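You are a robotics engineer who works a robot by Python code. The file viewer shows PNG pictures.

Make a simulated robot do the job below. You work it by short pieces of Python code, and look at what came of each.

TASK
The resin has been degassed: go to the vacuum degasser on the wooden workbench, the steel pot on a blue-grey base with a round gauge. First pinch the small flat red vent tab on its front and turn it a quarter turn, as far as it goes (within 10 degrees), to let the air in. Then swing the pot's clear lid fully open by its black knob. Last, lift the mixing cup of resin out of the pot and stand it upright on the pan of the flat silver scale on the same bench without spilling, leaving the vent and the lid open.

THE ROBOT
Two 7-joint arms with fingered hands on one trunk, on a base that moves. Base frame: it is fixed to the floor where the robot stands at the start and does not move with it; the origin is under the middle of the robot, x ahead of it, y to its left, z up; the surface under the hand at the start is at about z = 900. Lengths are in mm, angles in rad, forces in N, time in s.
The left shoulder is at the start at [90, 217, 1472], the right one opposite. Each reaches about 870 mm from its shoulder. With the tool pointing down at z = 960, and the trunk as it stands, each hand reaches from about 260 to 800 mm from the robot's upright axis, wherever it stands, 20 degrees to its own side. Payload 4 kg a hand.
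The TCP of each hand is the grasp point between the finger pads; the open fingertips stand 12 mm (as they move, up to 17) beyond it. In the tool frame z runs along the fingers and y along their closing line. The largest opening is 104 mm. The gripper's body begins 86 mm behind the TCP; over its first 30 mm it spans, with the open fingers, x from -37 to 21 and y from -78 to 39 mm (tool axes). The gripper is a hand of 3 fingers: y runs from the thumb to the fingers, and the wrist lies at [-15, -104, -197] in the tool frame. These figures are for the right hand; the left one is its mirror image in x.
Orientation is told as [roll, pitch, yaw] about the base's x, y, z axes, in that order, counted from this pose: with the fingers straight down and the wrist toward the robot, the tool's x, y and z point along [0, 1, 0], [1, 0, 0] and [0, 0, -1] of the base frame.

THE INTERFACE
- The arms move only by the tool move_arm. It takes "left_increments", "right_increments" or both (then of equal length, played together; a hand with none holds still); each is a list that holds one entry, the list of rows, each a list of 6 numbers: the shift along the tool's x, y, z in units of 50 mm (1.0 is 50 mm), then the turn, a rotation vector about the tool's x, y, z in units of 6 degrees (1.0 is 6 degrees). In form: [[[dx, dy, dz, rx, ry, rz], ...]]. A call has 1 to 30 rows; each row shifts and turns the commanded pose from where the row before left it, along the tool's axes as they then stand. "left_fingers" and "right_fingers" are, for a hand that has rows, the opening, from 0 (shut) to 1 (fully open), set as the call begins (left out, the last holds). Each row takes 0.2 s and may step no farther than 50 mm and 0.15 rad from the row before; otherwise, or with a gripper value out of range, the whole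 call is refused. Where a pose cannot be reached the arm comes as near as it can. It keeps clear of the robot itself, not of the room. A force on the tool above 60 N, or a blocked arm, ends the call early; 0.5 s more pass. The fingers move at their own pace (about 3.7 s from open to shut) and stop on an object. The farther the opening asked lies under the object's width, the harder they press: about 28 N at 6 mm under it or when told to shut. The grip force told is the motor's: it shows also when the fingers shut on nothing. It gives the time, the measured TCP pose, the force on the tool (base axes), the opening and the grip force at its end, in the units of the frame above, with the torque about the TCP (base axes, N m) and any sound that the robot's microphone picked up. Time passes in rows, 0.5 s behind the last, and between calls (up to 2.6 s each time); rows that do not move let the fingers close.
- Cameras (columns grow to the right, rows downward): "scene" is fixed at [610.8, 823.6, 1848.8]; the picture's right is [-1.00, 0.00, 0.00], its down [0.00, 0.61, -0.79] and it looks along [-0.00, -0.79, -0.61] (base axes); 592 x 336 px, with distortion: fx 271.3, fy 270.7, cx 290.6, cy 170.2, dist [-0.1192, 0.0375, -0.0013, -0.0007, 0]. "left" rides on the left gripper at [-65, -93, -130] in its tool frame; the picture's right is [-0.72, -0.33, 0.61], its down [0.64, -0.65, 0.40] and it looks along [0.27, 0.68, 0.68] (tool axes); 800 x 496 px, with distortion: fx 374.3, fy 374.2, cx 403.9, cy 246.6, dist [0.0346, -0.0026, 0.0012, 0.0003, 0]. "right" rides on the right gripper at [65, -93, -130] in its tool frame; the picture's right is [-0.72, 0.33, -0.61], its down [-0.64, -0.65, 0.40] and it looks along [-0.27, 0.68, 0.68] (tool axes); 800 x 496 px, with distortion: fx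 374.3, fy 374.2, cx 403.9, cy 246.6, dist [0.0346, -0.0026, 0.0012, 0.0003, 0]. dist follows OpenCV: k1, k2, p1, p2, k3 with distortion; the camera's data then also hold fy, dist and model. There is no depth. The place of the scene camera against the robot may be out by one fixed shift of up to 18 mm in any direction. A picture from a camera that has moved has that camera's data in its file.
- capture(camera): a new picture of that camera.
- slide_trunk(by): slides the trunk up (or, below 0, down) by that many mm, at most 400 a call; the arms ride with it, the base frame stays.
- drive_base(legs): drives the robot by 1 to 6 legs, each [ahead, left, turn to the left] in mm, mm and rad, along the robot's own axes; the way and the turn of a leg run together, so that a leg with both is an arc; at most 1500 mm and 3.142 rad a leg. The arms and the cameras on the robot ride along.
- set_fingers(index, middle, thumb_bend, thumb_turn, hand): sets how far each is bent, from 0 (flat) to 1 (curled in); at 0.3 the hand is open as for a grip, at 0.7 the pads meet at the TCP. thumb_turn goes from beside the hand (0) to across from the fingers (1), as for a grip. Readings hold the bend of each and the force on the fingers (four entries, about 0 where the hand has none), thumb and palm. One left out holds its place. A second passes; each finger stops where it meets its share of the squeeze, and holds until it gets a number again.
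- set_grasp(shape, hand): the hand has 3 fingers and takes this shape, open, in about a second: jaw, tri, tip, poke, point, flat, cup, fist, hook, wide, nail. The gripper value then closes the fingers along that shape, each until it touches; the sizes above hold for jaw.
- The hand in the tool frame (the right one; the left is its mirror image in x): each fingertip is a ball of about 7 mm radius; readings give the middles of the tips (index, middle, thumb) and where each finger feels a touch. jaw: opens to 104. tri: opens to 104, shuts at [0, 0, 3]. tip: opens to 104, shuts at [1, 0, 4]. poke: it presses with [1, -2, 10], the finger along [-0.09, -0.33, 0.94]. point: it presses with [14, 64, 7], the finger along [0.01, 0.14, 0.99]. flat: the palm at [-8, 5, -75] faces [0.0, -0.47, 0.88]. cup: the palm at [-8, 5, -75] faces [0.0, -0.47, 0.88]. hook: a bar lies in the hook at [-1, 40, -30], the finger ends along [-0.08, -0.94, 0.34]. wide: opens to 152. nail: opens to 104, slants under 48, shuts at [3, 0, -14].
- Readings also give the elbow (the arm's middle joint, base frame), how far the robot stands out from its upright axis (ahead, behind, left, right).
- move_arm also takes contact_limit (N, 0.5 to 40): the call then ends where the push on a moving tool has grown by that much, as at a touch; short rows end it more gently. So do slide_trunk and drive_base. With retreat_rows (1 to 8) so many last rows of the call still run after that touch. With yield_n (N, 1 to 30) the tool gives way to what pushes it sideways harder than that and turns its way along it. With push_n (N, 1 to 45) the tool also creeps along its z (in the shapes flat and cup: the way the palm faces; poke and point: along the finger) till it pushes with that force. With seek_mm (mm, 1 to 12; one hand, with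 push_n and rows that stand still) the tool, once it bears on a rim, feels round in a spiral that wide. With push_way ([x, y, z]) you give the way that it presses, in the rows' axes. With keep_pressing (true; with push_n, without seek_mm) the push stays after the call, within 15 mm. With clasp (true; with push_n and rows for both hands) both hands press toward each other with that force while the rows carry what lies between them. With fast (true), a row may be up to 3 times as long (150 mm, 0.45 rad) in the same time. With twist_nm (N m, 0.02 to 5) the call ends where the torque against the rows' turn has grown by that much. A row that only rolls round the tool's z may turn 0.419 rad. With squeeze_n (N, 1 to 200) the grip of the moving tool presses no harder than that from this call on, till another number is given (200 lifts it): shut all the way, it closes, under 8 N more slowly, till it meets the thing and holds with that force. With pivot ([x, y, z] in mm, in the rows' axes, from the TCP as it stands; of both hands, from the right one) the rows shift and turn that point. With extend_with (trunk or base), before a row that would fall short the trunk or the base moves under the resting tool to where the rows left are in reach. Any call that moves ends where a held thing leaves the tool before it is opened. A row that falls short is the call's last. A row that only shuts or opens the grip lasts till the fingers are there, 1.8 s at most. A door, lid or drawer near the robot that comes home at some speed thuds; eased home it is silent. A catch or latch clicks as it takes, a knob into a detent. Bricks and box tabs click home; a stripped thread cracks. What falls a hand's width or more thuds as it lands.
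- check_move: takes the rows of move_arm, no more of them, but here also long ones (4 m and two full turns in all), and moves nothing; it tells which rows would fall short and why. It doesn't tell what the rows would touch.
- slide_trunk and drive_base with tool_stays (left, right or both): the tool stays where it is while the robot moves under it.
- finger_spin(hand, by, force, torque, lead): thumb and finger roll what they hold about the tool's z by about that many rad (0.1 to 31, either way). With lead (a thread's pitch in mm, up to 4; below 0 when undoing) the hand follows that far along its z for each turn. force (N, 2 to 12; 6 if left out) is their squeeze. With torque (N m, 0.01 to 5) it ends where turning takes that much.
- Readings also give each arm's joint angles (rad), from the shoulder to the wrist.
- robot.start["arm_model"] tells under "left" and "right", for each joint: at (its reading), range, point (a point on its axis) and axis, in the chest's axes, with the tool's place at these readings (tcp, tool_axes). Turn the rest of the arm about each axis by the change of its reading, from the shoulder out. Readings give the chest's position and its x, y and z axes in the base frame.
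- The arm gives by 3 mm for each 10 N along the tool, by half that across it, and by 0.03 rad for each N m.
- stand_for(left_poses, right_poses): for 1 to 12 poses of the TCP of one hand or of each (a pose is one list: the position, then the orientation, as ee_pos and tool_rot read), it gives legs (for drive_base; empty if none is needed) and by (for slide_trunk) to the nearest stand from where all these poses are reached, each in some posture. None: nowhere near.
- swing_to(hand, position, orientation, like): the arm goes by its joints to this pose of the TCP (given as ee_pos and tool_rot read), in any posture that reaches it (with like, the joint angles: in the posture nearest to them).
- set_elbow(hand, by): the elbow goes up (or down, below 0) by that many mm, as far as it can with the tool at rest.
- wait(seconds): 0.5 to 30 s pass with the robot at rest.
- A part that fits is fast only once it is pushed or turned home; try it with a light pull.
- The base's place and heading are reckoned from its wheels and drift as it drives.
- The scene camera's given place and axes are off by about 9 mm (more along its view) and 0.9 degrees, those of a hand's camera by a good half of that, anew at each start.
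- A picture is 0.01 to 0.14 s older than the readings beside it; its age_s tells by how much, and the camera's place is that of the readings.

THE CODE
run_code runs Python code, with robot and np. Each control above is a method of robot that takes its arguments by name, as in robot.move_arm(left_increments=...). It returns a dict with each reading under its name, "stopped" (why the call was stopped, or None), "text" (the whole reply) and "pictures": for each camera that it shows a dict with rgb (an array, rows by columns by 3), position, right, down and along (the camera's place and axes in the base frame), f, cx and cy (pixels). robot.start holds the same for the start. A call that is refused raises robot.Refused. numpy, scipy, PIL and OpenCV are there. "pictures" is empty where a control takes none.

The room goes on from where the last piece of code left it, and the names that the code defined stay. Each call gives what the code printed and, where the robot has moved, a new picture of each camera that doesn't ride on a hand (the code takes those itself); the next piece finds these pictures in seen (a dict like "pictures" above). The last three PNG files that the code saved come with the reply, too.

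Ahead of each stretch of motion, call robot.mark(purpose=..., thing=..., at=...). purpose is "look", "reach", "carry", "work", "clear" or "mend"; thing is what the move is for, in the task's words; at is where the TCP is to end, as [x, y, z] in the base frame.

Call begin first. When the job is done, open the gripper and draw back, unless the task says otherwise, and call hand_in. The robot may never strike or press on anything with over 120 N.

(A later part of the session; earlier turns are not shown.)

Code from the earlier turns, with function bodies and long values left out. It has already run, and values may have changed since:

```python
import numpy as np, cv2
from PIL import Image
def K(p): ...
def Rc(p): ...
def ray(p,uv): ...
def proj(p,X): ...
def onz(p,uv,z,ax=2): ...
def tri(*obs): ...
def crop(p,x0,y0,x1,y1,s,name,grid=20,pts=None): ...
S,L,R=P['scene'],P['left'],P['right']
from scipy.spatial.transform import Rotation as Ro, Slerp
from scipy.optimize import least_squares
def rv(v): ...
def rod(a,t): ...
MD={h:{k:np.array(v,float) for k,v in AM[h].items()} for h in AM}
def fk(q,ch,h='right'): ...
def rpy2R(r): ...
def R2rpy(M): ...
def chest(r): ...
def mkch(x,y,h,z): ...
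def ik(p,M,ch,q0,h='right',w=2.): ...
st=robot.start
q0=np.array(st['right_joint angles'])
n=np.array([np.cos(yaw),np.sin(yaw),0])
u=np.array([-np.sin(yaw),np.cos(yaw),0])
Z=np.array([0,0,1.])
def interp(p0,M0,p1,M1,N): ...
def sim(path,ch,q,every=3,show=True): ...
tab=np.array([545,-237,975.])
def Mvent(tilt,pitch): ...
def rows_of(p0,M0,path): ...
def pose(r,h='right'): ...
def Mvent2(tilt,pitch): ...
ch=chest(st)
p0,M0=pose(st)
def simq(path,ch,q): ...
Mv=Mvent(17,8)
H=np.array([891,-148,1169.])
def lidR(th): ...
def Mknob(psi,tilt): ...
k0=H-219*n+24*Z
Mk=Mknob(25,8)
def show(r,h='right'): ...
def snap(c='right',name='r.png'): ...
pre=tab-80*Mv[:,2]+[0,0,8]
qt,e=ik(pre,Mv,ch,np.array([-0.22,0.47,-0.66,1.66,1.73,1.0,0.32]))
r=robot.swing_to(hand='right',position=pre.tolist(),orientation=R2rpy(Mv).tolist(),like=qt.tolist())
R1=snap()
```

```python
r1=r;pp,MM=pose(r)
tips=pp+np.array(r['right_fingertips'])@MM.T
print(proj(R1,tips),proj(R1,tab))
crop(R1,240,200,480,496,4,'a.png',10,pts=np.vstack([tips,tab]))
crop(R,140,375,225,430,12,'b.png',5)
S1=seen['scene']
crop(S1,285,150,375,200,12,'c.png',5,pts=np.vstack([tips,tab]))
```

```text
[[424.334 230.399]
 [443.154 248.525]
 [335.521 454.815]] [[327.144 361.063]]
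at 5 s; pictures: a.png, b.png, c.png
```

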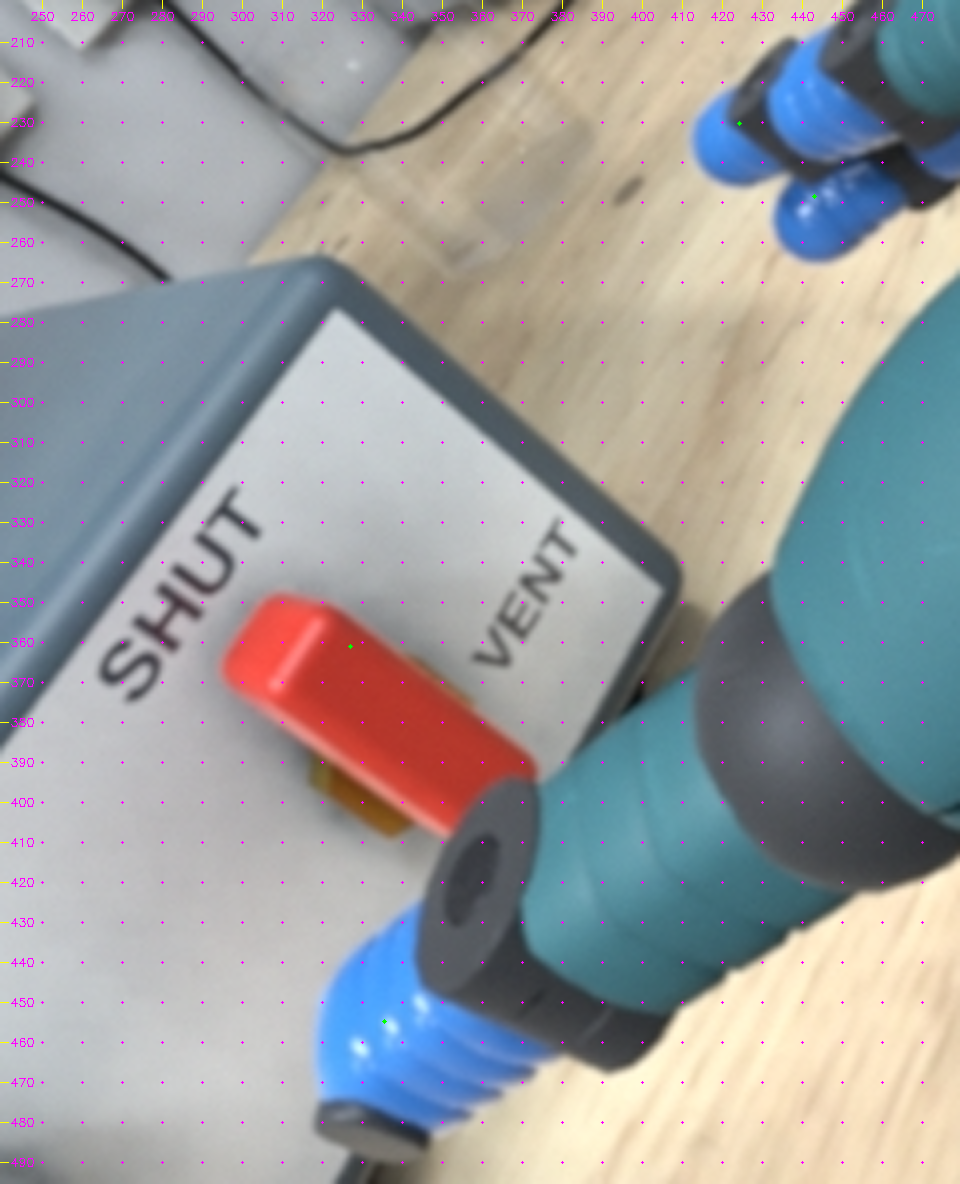

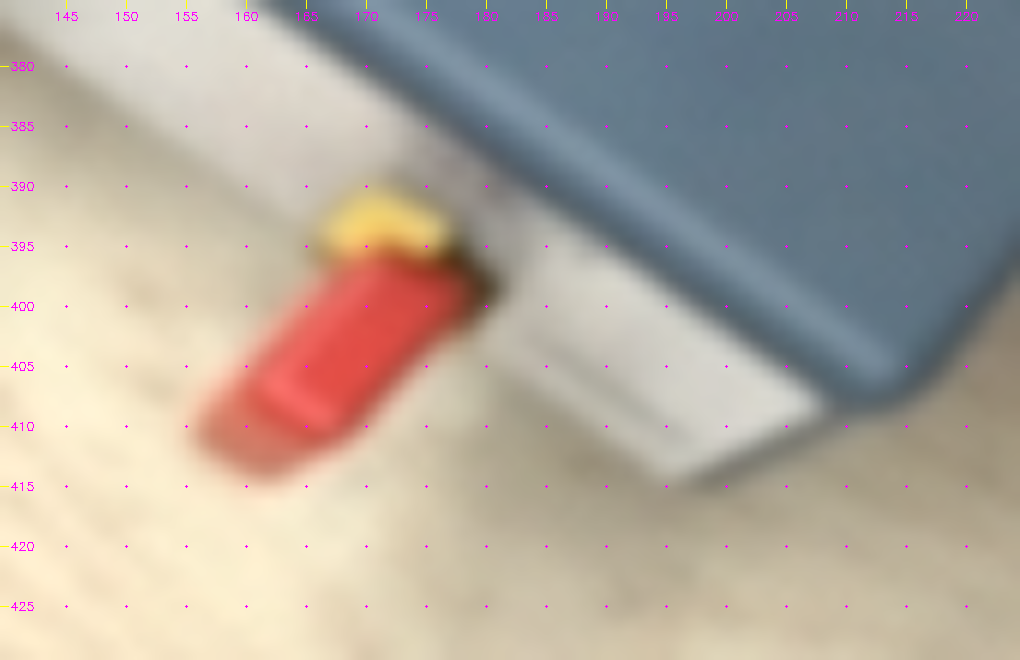

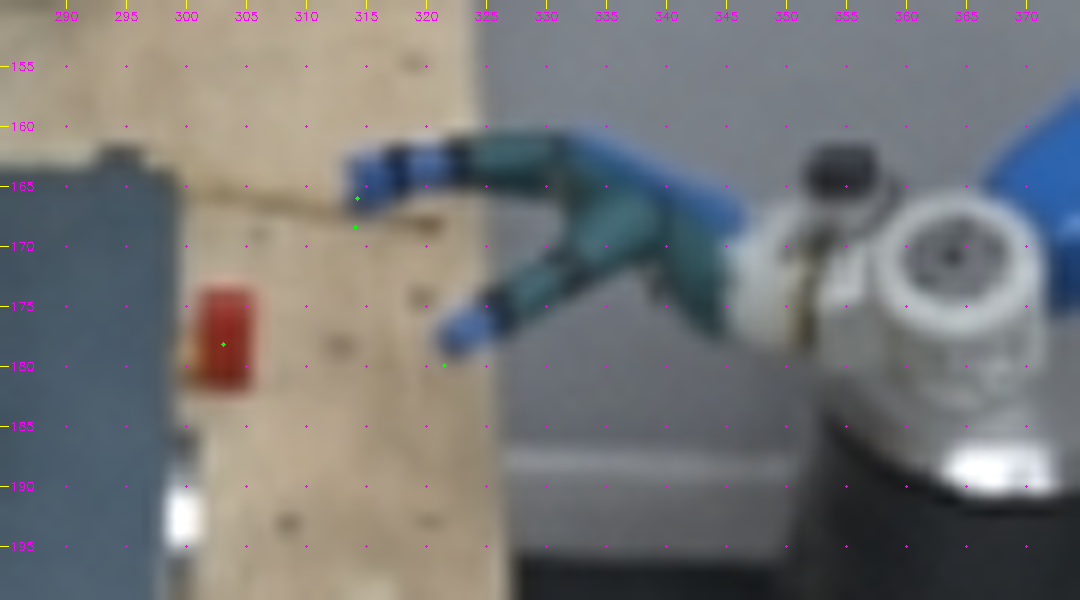

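```python
def corr(p,e):
    q=dict(p);C=Rc(p);C2=rv(e[3:])@C
    q['right'],q['down'],q['along']=C2;q['position']=np.array(p['position'])+C.T@e[:3];return q
V={'S':('scene',S),'L':('left',L),'R':('right',R),'R1':('right',R1)}
pl,Ml=pose(st,'left');ltips=pl+np.array(st['left_fingertips'])@Ml.T
known=[('R1',tips[0],(424.5,234.3)),('R1',tips[1],(444,254)),('R1',tips[2],(337,462)),
 ('S',tips[0],(315,163.8)),('S',tips[1],(314.9,166)),('S',tips[2],(322.4,177.6)),
 ('L',ltips[0],(396,225)),('L',ltips[1],(375,244)),('S',ltips[1],(272,107.5)),('S',ltips[2],(316.5,106))]
obs={'FL':{'S':(297,211.5),'L':(715,389),'R':(17,273)},
'BL':{'S':(217,208),'L':(563,219.5),'R':(199,164)},
'FR':{'S':(299,164),'R':(213.5,407),'R1':(320,264)},
'BR':{'R':(322,271),'R1':(221,283)},
'pTR':{'R1':(323.5,276.5),'R':(208.5,408.3)},
'pBR':{'R1':(405.5,347),'R':(195.5,414.8)},
'tabTF':{'R1':(314,363),'R':(164,408),'S':(305.4,174.3)},
'tabBF':{'R1':(365.5,401.5),'R':(159.5,412.2),'S':(305.4,181.3)},
'tabTB':{'R1':(301.5,356),'R':(175,397),'S':(301.2,174.3)},
'plug1':{'R1':(216,223.5),'R':(394,247),'S':(209,141.5)},
'plug2':{'R1':(259,181),'R':(426,278),'S':(215,131)},
'cab':{'R1':(498,137),'S':(291,146.5)},
'knob':{'S':(275.5,151.5),'L':(792,184),'R':(203,255)},
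'hL':{'L':(603.5,129.5),'R':(267.5,167)},'hR':{'L':(672,77.5),'R':(309,205.5)},
'cup':{'S':(256,168),'L':(720.5,181.5),'R':(227.5,244.5)},
'stick':{'S':(235,197.5),'L':(581,234),'R':(174,166.5)},
'k1':{'L':(628,358),'R':(53.5,231.5),'S':(270.8,240.2)},
'k2':{'R':(124,412.3),'S':(308.4,193)},
'k3':{'R':(305,384),'R1':(396.5,247)},
'k4':{'S':(319,154.7),'R1':(642,115)},
'sw':{'L':(772,375),'R':(56.5,313)},
'tare':{'S':(304,262.7),'L':(621.3,480)},'logo':{'S':(256.3,273.5),'L':(530,386)},
'k5':{'S':(241.7,271.2),'L':(524,355.3)},'ring':{'S':(236.2,302.5),'L':(475,386.5)}}
cams=['scene','left','right']
def BA():
    names=list(obs);X0=np.array([tri(*[(V[v][1],uv) for v,uv in obs[k].items()])[0] for k in names])
    def f(x):
        E={c:x[6*i:6*i+6]*[1,1,1,.001,.001,.001] for i,c in enumerate(cams)};C={v:corr(p,E[c]) for v,(c,p) in V.items()}
        X=x[19:].reshape(-1,3);res=[x[:6]/[9,9,12,10,10,10],x[6:18]/np.tile([3,3,3,6,6,6],2),[(x[18]-900)/10]]
        for v,Xk,uv in known: res.append((proj(C[v],Xk)[0]-uv)/(0.6 if v=='S' else 1.5))
        for k,Xk in zip(names,X):
            for v,uv in obs[k].items(): res.append((proj(C[v],Xk)[0]-uv)/(0.5 if v=='S' else 1.))
            if k in('k1','k2','k3','k4','k5','ring'): res.append([(Xk[2]-x[18])/.5])
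        return np.concatenate(res)
    s=least_squares(f,np.r_[np.zeros(18),900,X0.ravel()],loss='soft_l1')
    print('cost',s.cost,len(s.fun),s.x[:19])
    return {c:s.x[6*i:6*i+6]*[1,1,1,.001,.001,.001] for i,c in enumerate(cams)},dict(zip(names,s.x[19:].reshape(-1,3)))
CE,XP=BA()
for k,v in XP.items(): print(k,v.round(1))
```

```text
cost 16.144424692082175 173 [ 10.061  10.794  24.588   1.623   9.234   2.221  -6.529   6.319  -1.297   8.254  -2.219   3.944   0.731  -1.955  -0.939  -3.971   7.305   1.045 898.399]
FL [ 585.1   40.4 1010.4]
BL [ 916.2   22.9 1010. ]
FR [ 567.9 -290.3 1010.4]
BR [ 898.3 -306.  1010.9]
pTR [ 564.6 -284.2 1004.3]
pBR [ 564.  -284.4  918.8]
tabTF [ 538.  -231.8  987.2]
tabBF [ 537.5 -231.7  944.6]
tabTB [ 557.7 -234.1  987.9]
plug1 [1047.5 -410.3 1067.7]
plug2 [1041.1 -524.6 1067.8]
cab [ 611.3 -598.5  910.5]
knob [ 673.5 -128.2 1194.4]
hL [ 897.5  -91.1 1161.8]
hR [ 888.8 -189.8 1165.5]
cup [ 759.1 -133.8 1102.7]
stick [ 832.9   24.5 1074.1]
k1 [692.8  99.3 898.4]
k2 [ 521.1 -192.1  898.4]
k3 [ 718.1 -437.8  898.4]
k4 [ 441.9 -535.2  898.4]
sw [576.9 -22.4 964.9]
tare [556.2 221.8 917.7]
logo [735.1 267.4 914. ]
k5 [794.  249.1 898.4]
ring [797.3 373.7 898.4]
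at 5 s; pictures: none, as the robot has not moved
```

```python
yaw=-0.056
n=np.array([np.cos(yaw),np.sin(yaw),0]);u=np.array([-np.sin(yaw),np.cos(yaw),0])
def ease(N):
    s=np.arange(1,N+1)/N;return s*s*(3-2*s)
def einterp(p0,M0,p1,M1,N):
    sl=Slerp([0,1],Ro.from_matrix([M0,M1]));return [(p0+(p1-p0)*s,sl(min(s,1)).as_matrix()) for s in ease(N)]
cmd=[pre.copy(),Mv.copy()]
def go(path,**kw):
    global r
    r=robot.move_arm(right_increments=[rows_of(cmd[0],cmd[1],path)],**kw)
    if r['stopped'] is None and not any(k in kw for k in('yield_n','push_n')): cmd[:]=[path[-1][0].copy(),path[-1][1].copy()]
    else: cmd[:]=list(pose(r))
    show(r);pm,Mm=pose(r);print(' err',(pm-path[-1][0]).round(1),np.degrees(Ro.from_matrix(Mm@path[-1][1].T).as_rotvec()).round(1));return r
def chk(path): print(robot.check_move(right_increments=[rows_of(cmd[0],cmd[1],path)])['text'])
g=np.array([543.,-232.5,966.5]);Mg=Mvent(5,2)
path=einterp(*cmd,g,Mg,11)
turn=[(g,rv(n*a)@Mg) for a in np.radians(np.arange(7,99,7))]
chk(path+turn)
sim(path+turn,chest(r),np.array(r['right_joint angles']),3)
```

```text
every row is in reach
right fingertips at the last pose, as now bent (base frame): [[551.0, -231.0, 909.0], [553.0, -214.0, 910.0], [539.0, -241.0, 1025.0]]
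2 [ 482. -251.  989.] [-0.22  0.38 -0.6   1.59  1.66  0.99  0.34] e0.0 el [  18. -328. 1146.] wr [ 268. -188. 1000.]
5 [ 511. -243.  978.] [-0.12  0.28 -0.58  1.42  1.6   1.06  0.39] e0.0 el [  53. -297. 1133.] wr [ 302. -162.  980.]
8 [ 536. -235.  969.] [-0.01  0.19 -0.58  1.23  1.57  1.14  0.46] e0.0 el [  91. -270. 1128.] wr [ 334. -140.  963.]
11 [ 543. -232.  966.] [ 0.    0.18 -0.57  1.23  1.63  1.12  0.51] e0.0 el [  95. -265. 1128.] wr [ 342. -134.  969.]
14 [ 543. -232.  966.] [-0.06  0.18 -0.51  1.39  1.84  0.96  0.6 ] e0.0 el [  76. -269. 1127.] wr [ 342. -141. 1000.]
17 [ 543. -232.  966.] [-0.12  0.18 -0.42  1.52  2.08  0.79  0.65] e0.0 el [  57. -269. 1128.] wr [ 341. -158. 1027.]
20 [ 543. -232.  966.] [-0.15  0.23 -0.39  1.61  2.39  0.65  0.71] e0.0 el [  47. -285. 1131.] wr [ 339. -184. 1045.]
23 [ 543. -232.  966.] [-0.06  0.51 -0.6   1.66  2.6   0.61  1.19] e0.1 el [  75. -367. 1158.] wr [ 338. -214. 1053.]
24 [ 543. -232.  966.] [ 0.    0.62 -0.71  1.67  2.59  0.59  1.45] e0.1 el [  93. -396. 1175.] wr [ 337. -225. 1053.]
at 5 s; pictures: scene
```

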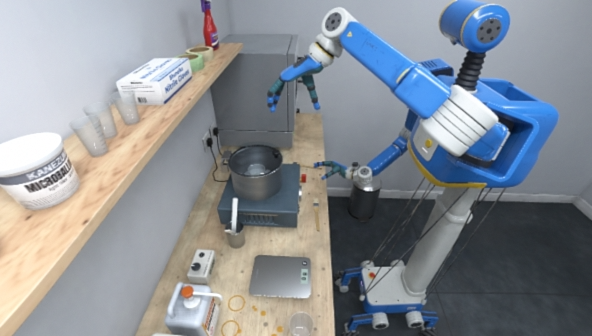

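```python
robot.mark(purpose='reach',thing='red vent tab',at=g.tolist())
go(path,right_fingers=0.36)
R2=snap();R2c=corr(R2,CE['right'])
pp,MM=pose(r);tips2=pp+np.array(r['right_fingertips'])@MM.T;print(tips2)
crop(R2c,260,200,560,470,4,'a.png',10,pts=np.vstack([tips2,XP['tabTF'],XP['tabBF'],XP['tabTB'],XP['pTR'],XP['pBR']]))
```

```text
stopped None t 7.8
  ee_pos [542.8, -232.7, 967.0]
  tool_rot [1.537, 0.003, -1.537]
  contact_force [1.2, 0.4, 0.1]
  torque [-0.01, 0.04, 0.01]
  finger_gap 36.9
  gripper_force 0.1
  bend [0.56, 0.56, 0.56, 1.0]
  finger forces [0.0, 0.0, 0.0, 0.0, 0.1, 0.1]
  fingertips [[5.7, 26.3, 4.2], [-11.0, 25.4, 4.1], [1.0, -27.3, 2.9]]
  joint angles [0.012, 0.176, -0.581, 1.192, 1.559, 1.164, 0.475]
  elbow [98.8, -265.3, 1128.7]
 base [3.8, 0.6, 0.001] chest [2.6, -0.2, 1444.7]
  ["right joints allow a turn about the tool's z of: [1.396, -6.283]"] []
 err [-0.2 -0.2  0.5] [-0.  -0.1  0.1]
[[ 548.077 -258.853  972.476]
 [ 547.381 -257.926  955.792]
 [ 544.808 -205.319  967.983]]
at 8 s; pictures: scene, r.png, a.png
```

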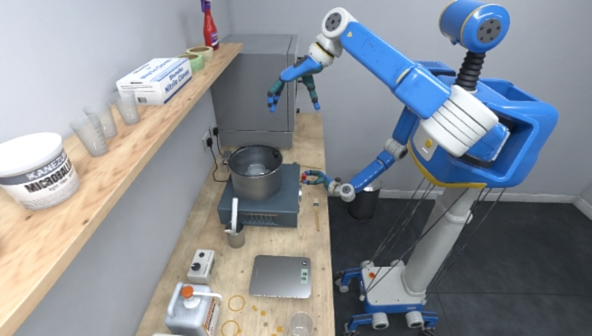

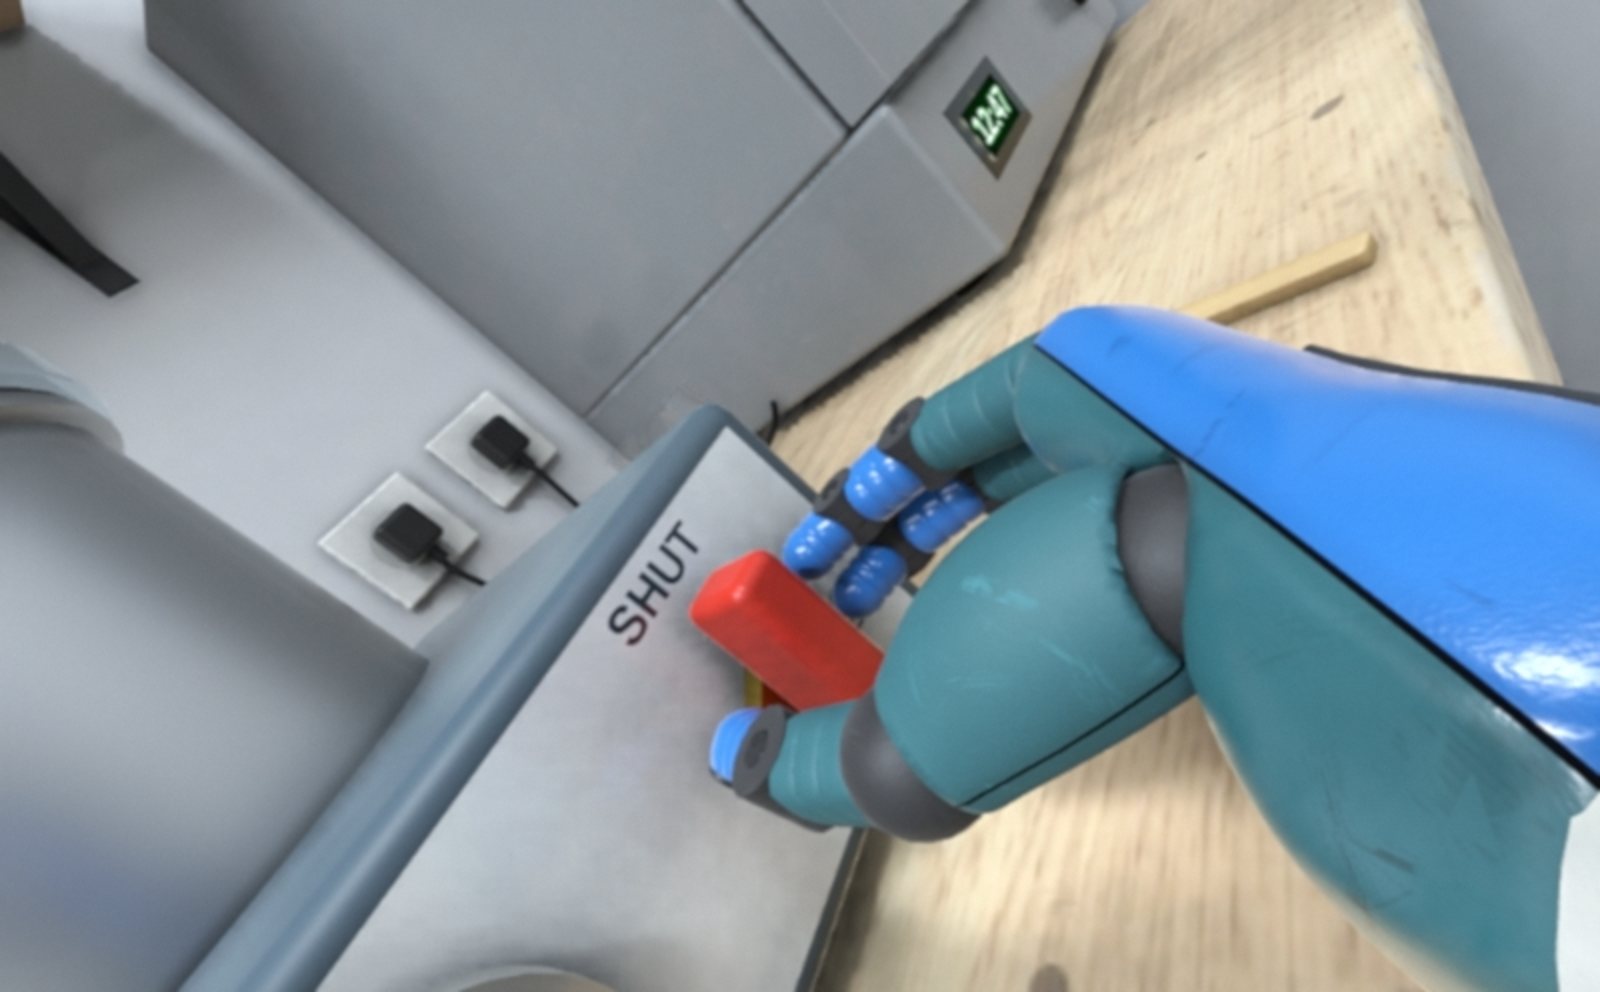

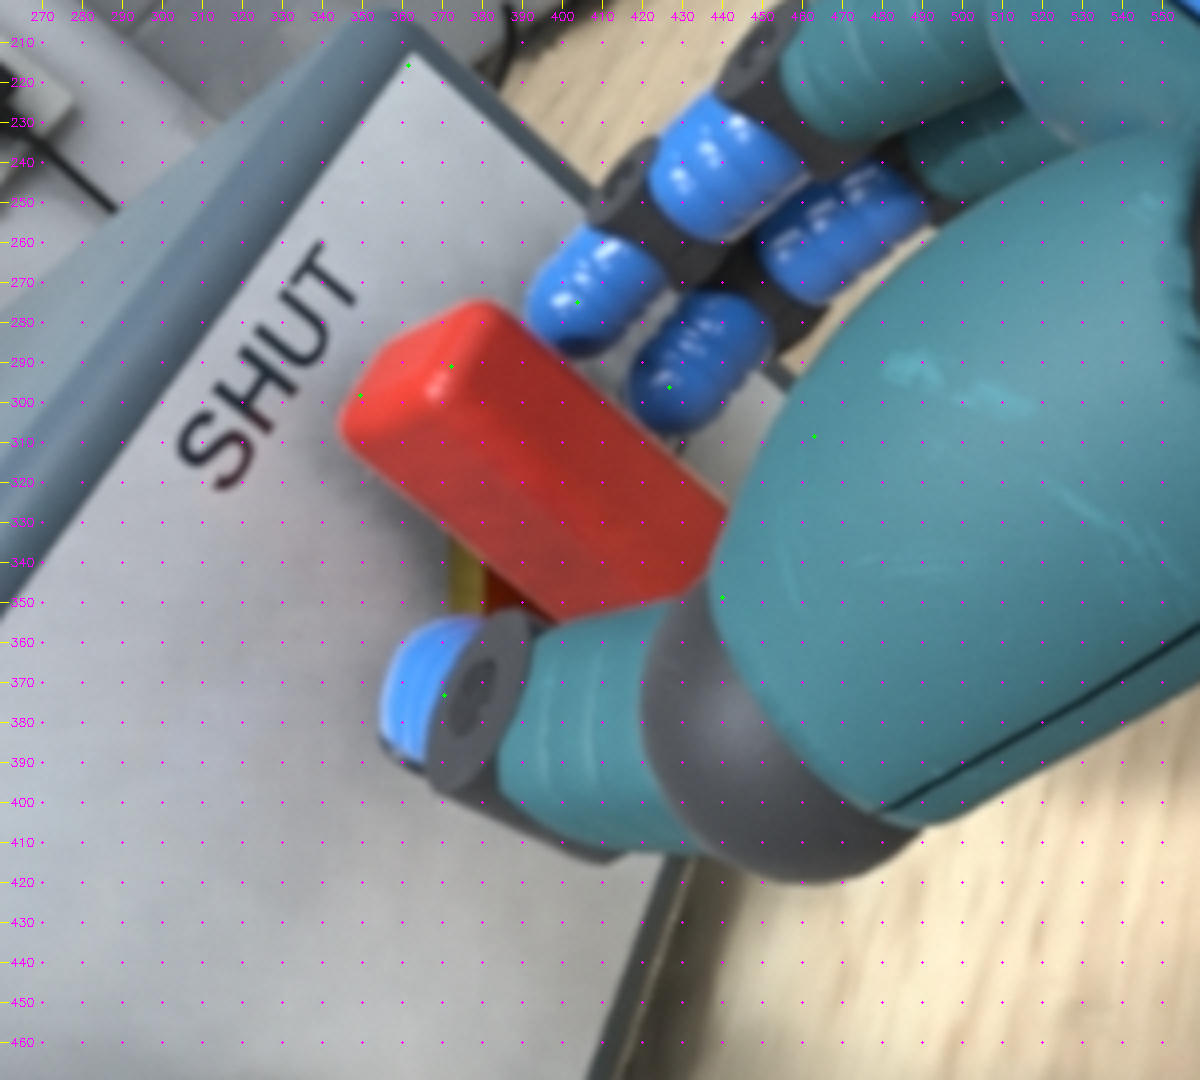

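```python
robot.mark(purpose='work',thing='red vent tab',at=g.tolist())
go([tuple(cmd)],right_fingers=0.0,squeeze_n=22)
R3=snap()
turn=[(g,rv(n*a)@Mg) for a in np.radians(np.arange(7,99,7))]
chk(turn)
```

```text
stopped None t 9.7
  ee_pos [542.8, -232.9, 966.9]
  tool_rot [1.535, 0.002, -1.538]
  contact_force [-0.1, -0.1, 0.5]
  torque [0.03, -0.01, -0.07]
  finger_gap 10.4
  gripper_force 21.5
  bend [0.66, 0.66, 0.66, 1.0]
  finger forces [14.4, 7.0, 0.1, 0.1, 21.3, 0.0]
  fingertips [[5.9, 11.9, 3.8], [-9.8, 13.1, 2.3], [-0.1, -12.7, 2.2]]
  joint angles [0.012, 0.175, -0.581, 1.194, 1.56, 1.164, 0.471]
  elbow [99.2, -265.4, 1128.8]
 base [3.8, 0.6, 0.001] chest [2.7, -0.4, 1444.6]
  ["right joints allow a turn about the tool's z of: [1.396, -6.283]"] [('right_touch', [[6.2, 7.8, 4.4], [-9.4, 8.9, 4.2], [-0.3, -7.6, 3.0]])]
 err [-0.2 -0.4  0.4] [-0.1  0.1  0.1]
every row is in reach
right fingertips at the last pose, as now bent (base frame): [[548.0, -237.0, 954.0], [547.0, -221.0, 955.0], [545.0, -234.0, 980.0]]
at 10 s; pictures: scene, r.png
```

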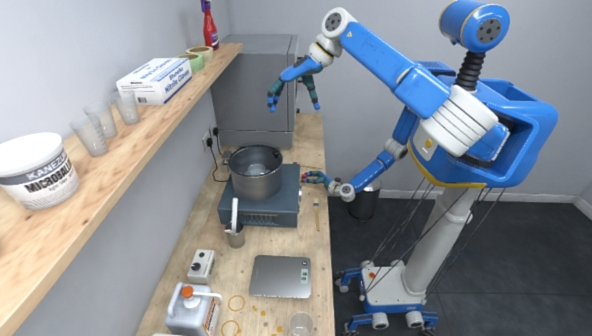

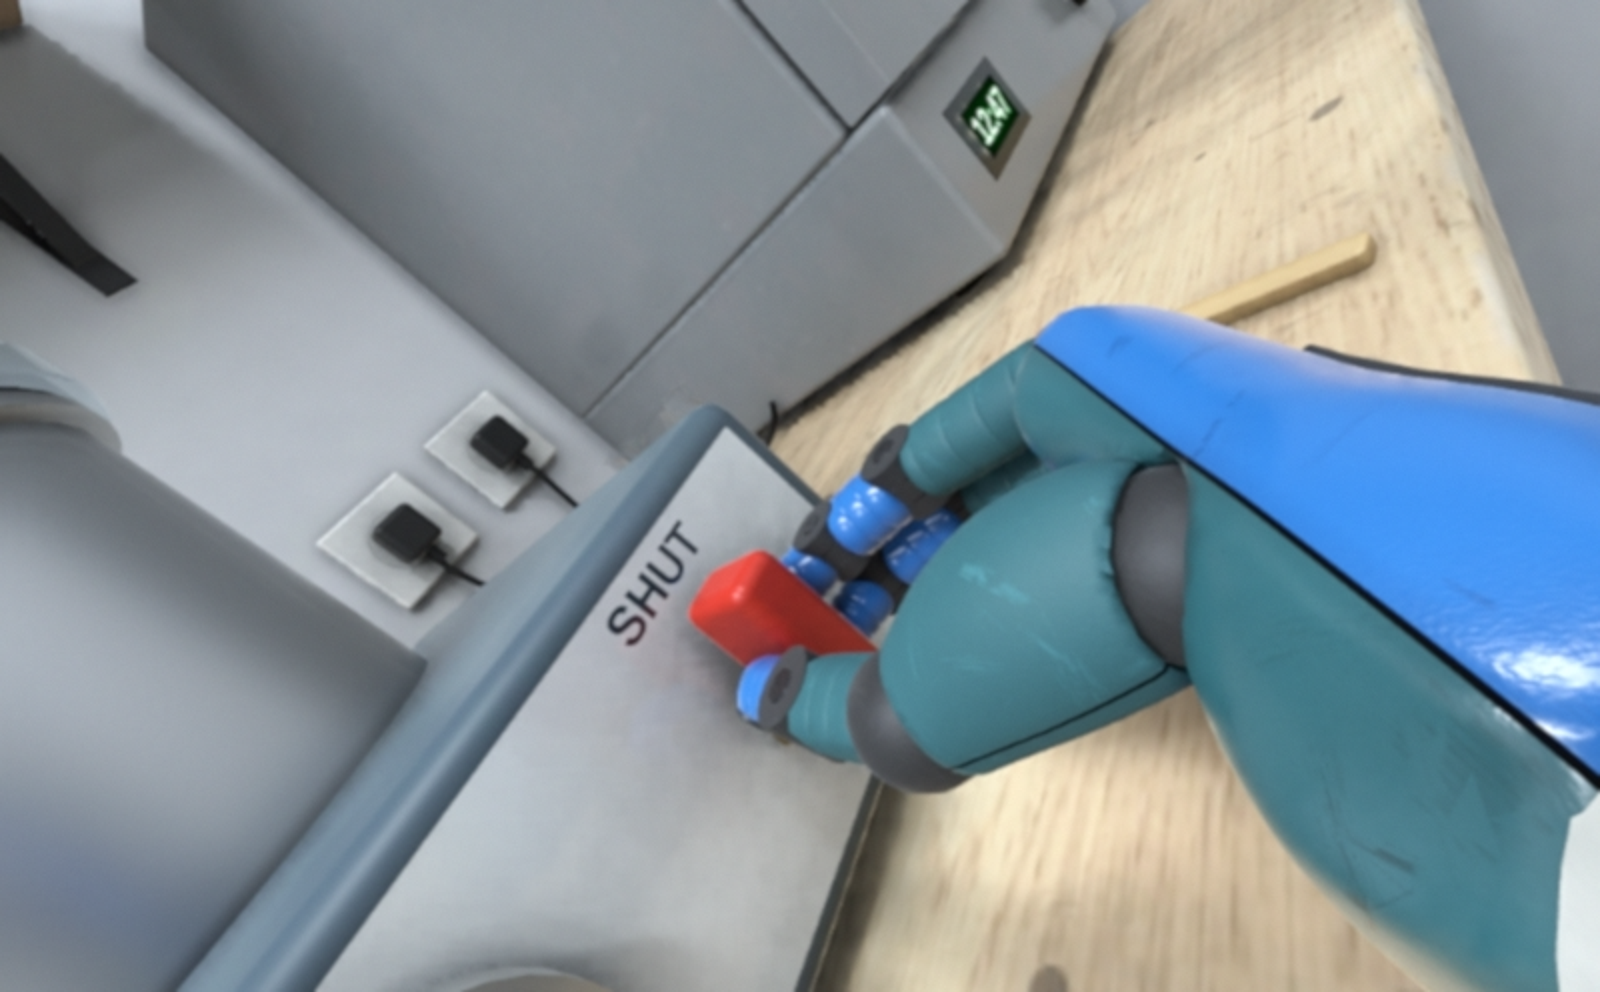

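```python
angs=[3,8,14,21,28,35,42,49,56,63,70,77,83,88,92]
turn=[(g,rv(n*a)@Mg) for a in np.radians(angs)]
go(turn,twist_nm=0.3)
print('turned',np.degrees(Ro.from_matrix(pose(r)[1]@Mg.T).as_rotvec()))
R4=snap()
```

```text
stopped None t 15.2
  ee_pos [543.1, -242.9, 960.5]
  tool_rot [-2.769, 1.5, 0.337]
  contact_force [0.7, -14.0, -5.4]
  torque [-0.24, 0.22, -0.06]
  finger_gap 10.7
  gripper_force 22.1
  bend [0.64, 0.62, 0.67, 1.0]
  finger forces [18.1, 13.6, 0.0, 0.0, 18.0, 0.0]
  fingertips [[5.3, 14.4, 3.9], [-10.2, 17.0, 3.5], [-1.8, -9.6, 2.0]]
  joint angles [-0.155, 0.354, -0.408, 1.667, 2.717, 0.538, 0.869]
  elbow [45.6, -322.2, 1138.3]
 base [3.8, 0.6, 0.001] chest [5.3, -7.4, 1444.2]
  ["right joints allow a turn about the tool's z of: [2.443, -2.269]"] [('right_touch', [[4.9, 10.2, 4.7], [-11.2, 12.9, 5.1], [-0.9, -6.5, 1.9]])]
 err [  0.1 -10.4  -6. ] [-0.5  1.3 -0.7]
turned [91.314 -4.728 -1.599]
at 15 s; pictures: scene, r.png
```

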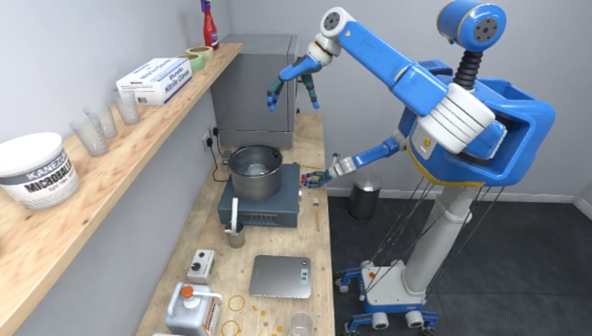

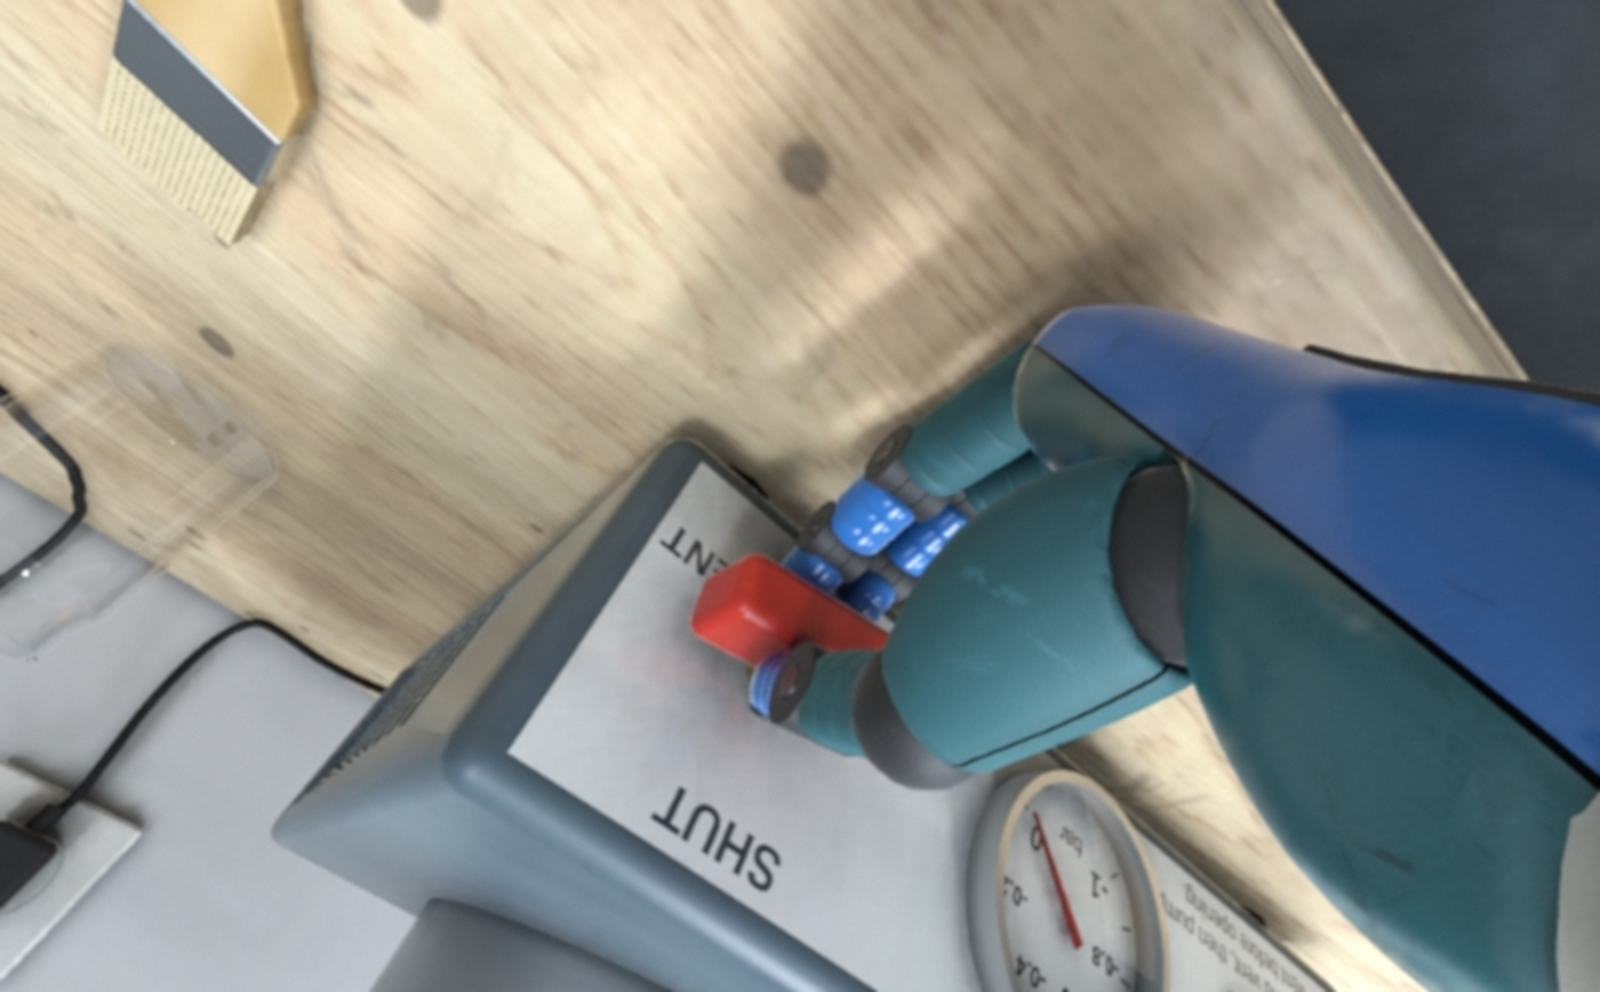

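```python
R4c=corr(R4,CE['right']);R3c=corr(R3,CE['right'])
def onplane(p,uv,P0,N):
    o,d=ray(p,uv);return o+d*((P0-o)@N)/(d@N)
def rect(p,P0,e1,e2,w,h,s,name=None,grid=10):
    a,b=np.meshgrid((np.arange(int(w*s))+.5)/s-w/2,(np.arange(int(h*s))+.5)/s-h/2)
    X=P0+a.reshape(-1,1)*e1+b.reshape(-1,1)*e2
    uv=proj(p,X).astype(np.float32).reshape(a.shape+(2,))
    im=cv2.remap(p['rgb'],uv[...,0],uv[...,1],cv2.INTER_CUBIC)
    for x in np.arange(-(w//2//grid)*grid,w/2,grid):
        for y in np.arange(-(h//2//grid)*grid,h/2,grid): cv2.circle(im,(int((x+w/2)*s),int((y+h/2)*s)),3 if x==0 and y==0 else 1,(0,255,0),-1)
    if name: Image.fromarray(im).save(name)
    return im
P0=np.array([538.5,-232,958.])
Image.fromarray(np.hstack([rect(R3c,P0,-u,-Z,90,90,7),rect(R4c,P0,-u,-Z,90,90,7)])).save('a.png')
rect(R4c,np.array([567.5,-234,958.]),-u,-Z,260,130,5,'b.png')
for p in (R3c,R4c):
    im=p['rgb'].astype(float);red=im[...,0]-np.maximum(im[...,1],im[...,2])
    pts=[]
    for x in range(392,432,3):
        col=red[265:340,x];i=np.argmax(col>45);y=265+i-1+(45-col[i-1])/(col[i]-col[i-1])
        X=onplane(p,(x,y),P0,n)-P0;pts.append([-X@u,X[2]])
    pts=np.array(pts);d=np.linalg.svd(pts-pts.mean(0))[2][0];print(np.degrees(np.arctan2(d[0],d[1]))%180,pts[[0,-1]])
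```

```text
179.4250727131755 [[ 9.909 22.438]
 [10.272 -3.274]]
81.78486636242332 [[ 25.194 -11.607]
 [  1.28  -14.98 ]]
at 15 s; pictures: a.png, b.png
```

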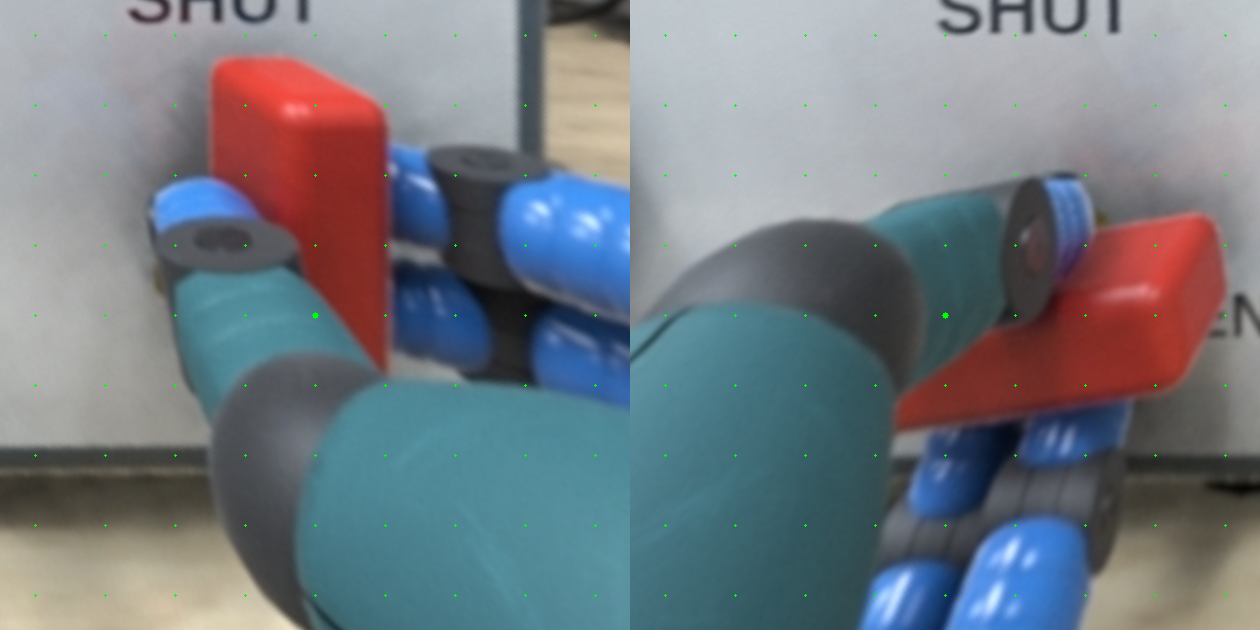

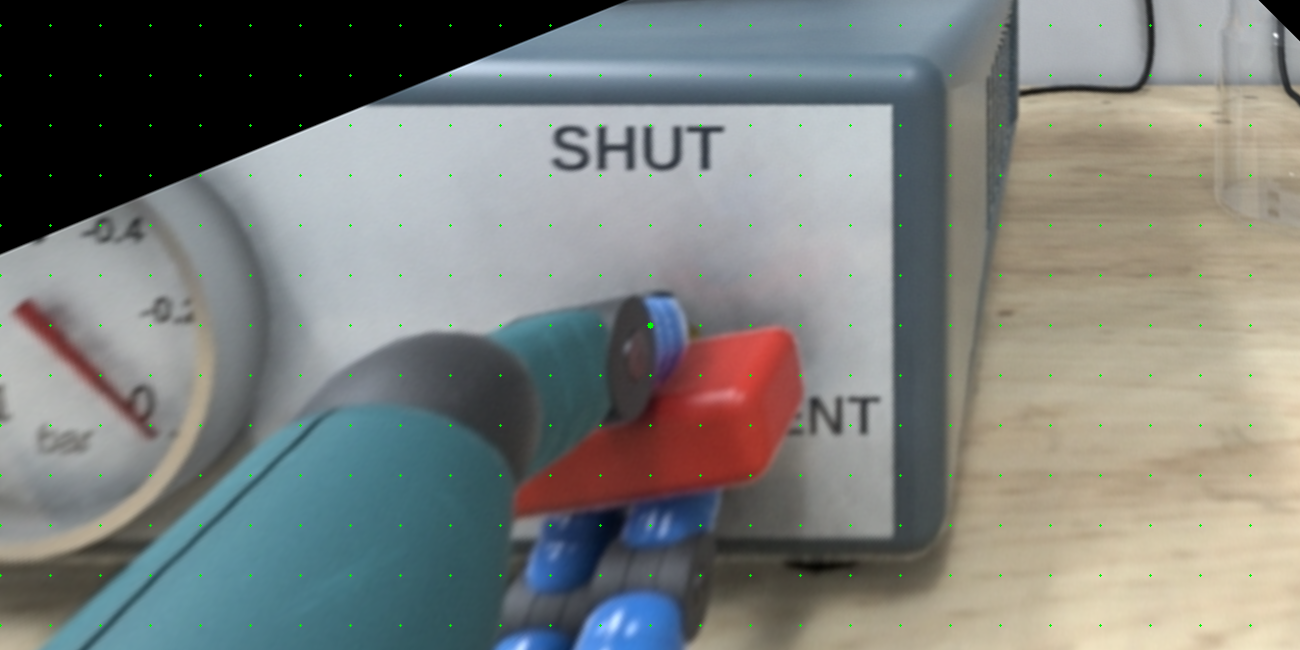

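```python
g2=np.array([542.5,-243.8,955.]);M2=rv(n*np.radians(103))@Mg
robot.mark(purpose='work',thing='red vent tab',at=g2.tolist())
go(interp(*cmd,g2,M2,4),twist_nm=0.3)
R5=snap();R5c=corr(R5,CE['right'])
rect(R5c,np.array([567.5,-234,958.]),-u,-Z,260,130,5,'b.png')
def tabang(p,xs=range(392,432,3),y0=265,y1=340):
    im=p['rgb'].astype(float);red=im[...,0]-np.maximum(im[...,1],im[...,2]);pts=[]
    for x in xs:
        col=red[y0:y1,x];i=np.argmax(col>45);y=y0+i-1+(45-col[i-1])/(col[i]-col[i-1])
        X=onplane(p,(x,y),P0,n)-P0;pts.append([-X@u,X[2]])
    pts=np.array(pts);d=np.linalg.svd(pts-pts.mean(0))[2][0];print(np.degrees(np.arctan2(d[0],d[1]))%180,pts[[0,-1]])
tabang(R5c)
```

```text
stopped None t 16.5
  ee_pos [542.8, -245.8, 955.5]
  tool_rot [-1.967, 1.33, 1.142]
  contact_force [0.6, -3.7, -0.1]
  torque [-0.13, 0.13, 0.01]
  finger_gap 10.6
  gripper_force 21.8
  bend [0.67, 0.64, 0.66, 1.0]
  finger forces [13.5, 9.5, 0.0, 0.1, 22.1, 0.1]
  fingertips [[5.3, 11.3, 3.4], [-11.1, 15.3, 3.2], [-3.0, -11.7, 2.3]]
  joint angles [-0.14, 0.438, -0.435, 1.627, 2.798, 0.38, 1.052]
  elbow [48.1, -347.8, 1150.2]
 base [3.8, 0.7, 0.001] chest [4.2, -0.6, 1445.3]
  ["right joints allow a turn about the tool's z of: [2.094, -2.269]"] [('right_touch', [[4.3, 8.0, 3.6], [-10.4, 10.8, 4.1], [-2.2, -8.1, 1.8]])]
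 err [ 0.3 -2.   0.5] [-0.3  0.1 -0.1]
91.32644637967955 [[ 23.593 -16.707]
 [ -0.341 -16.259]]
at 17 s; pictures: scene, r.png, b.png
```

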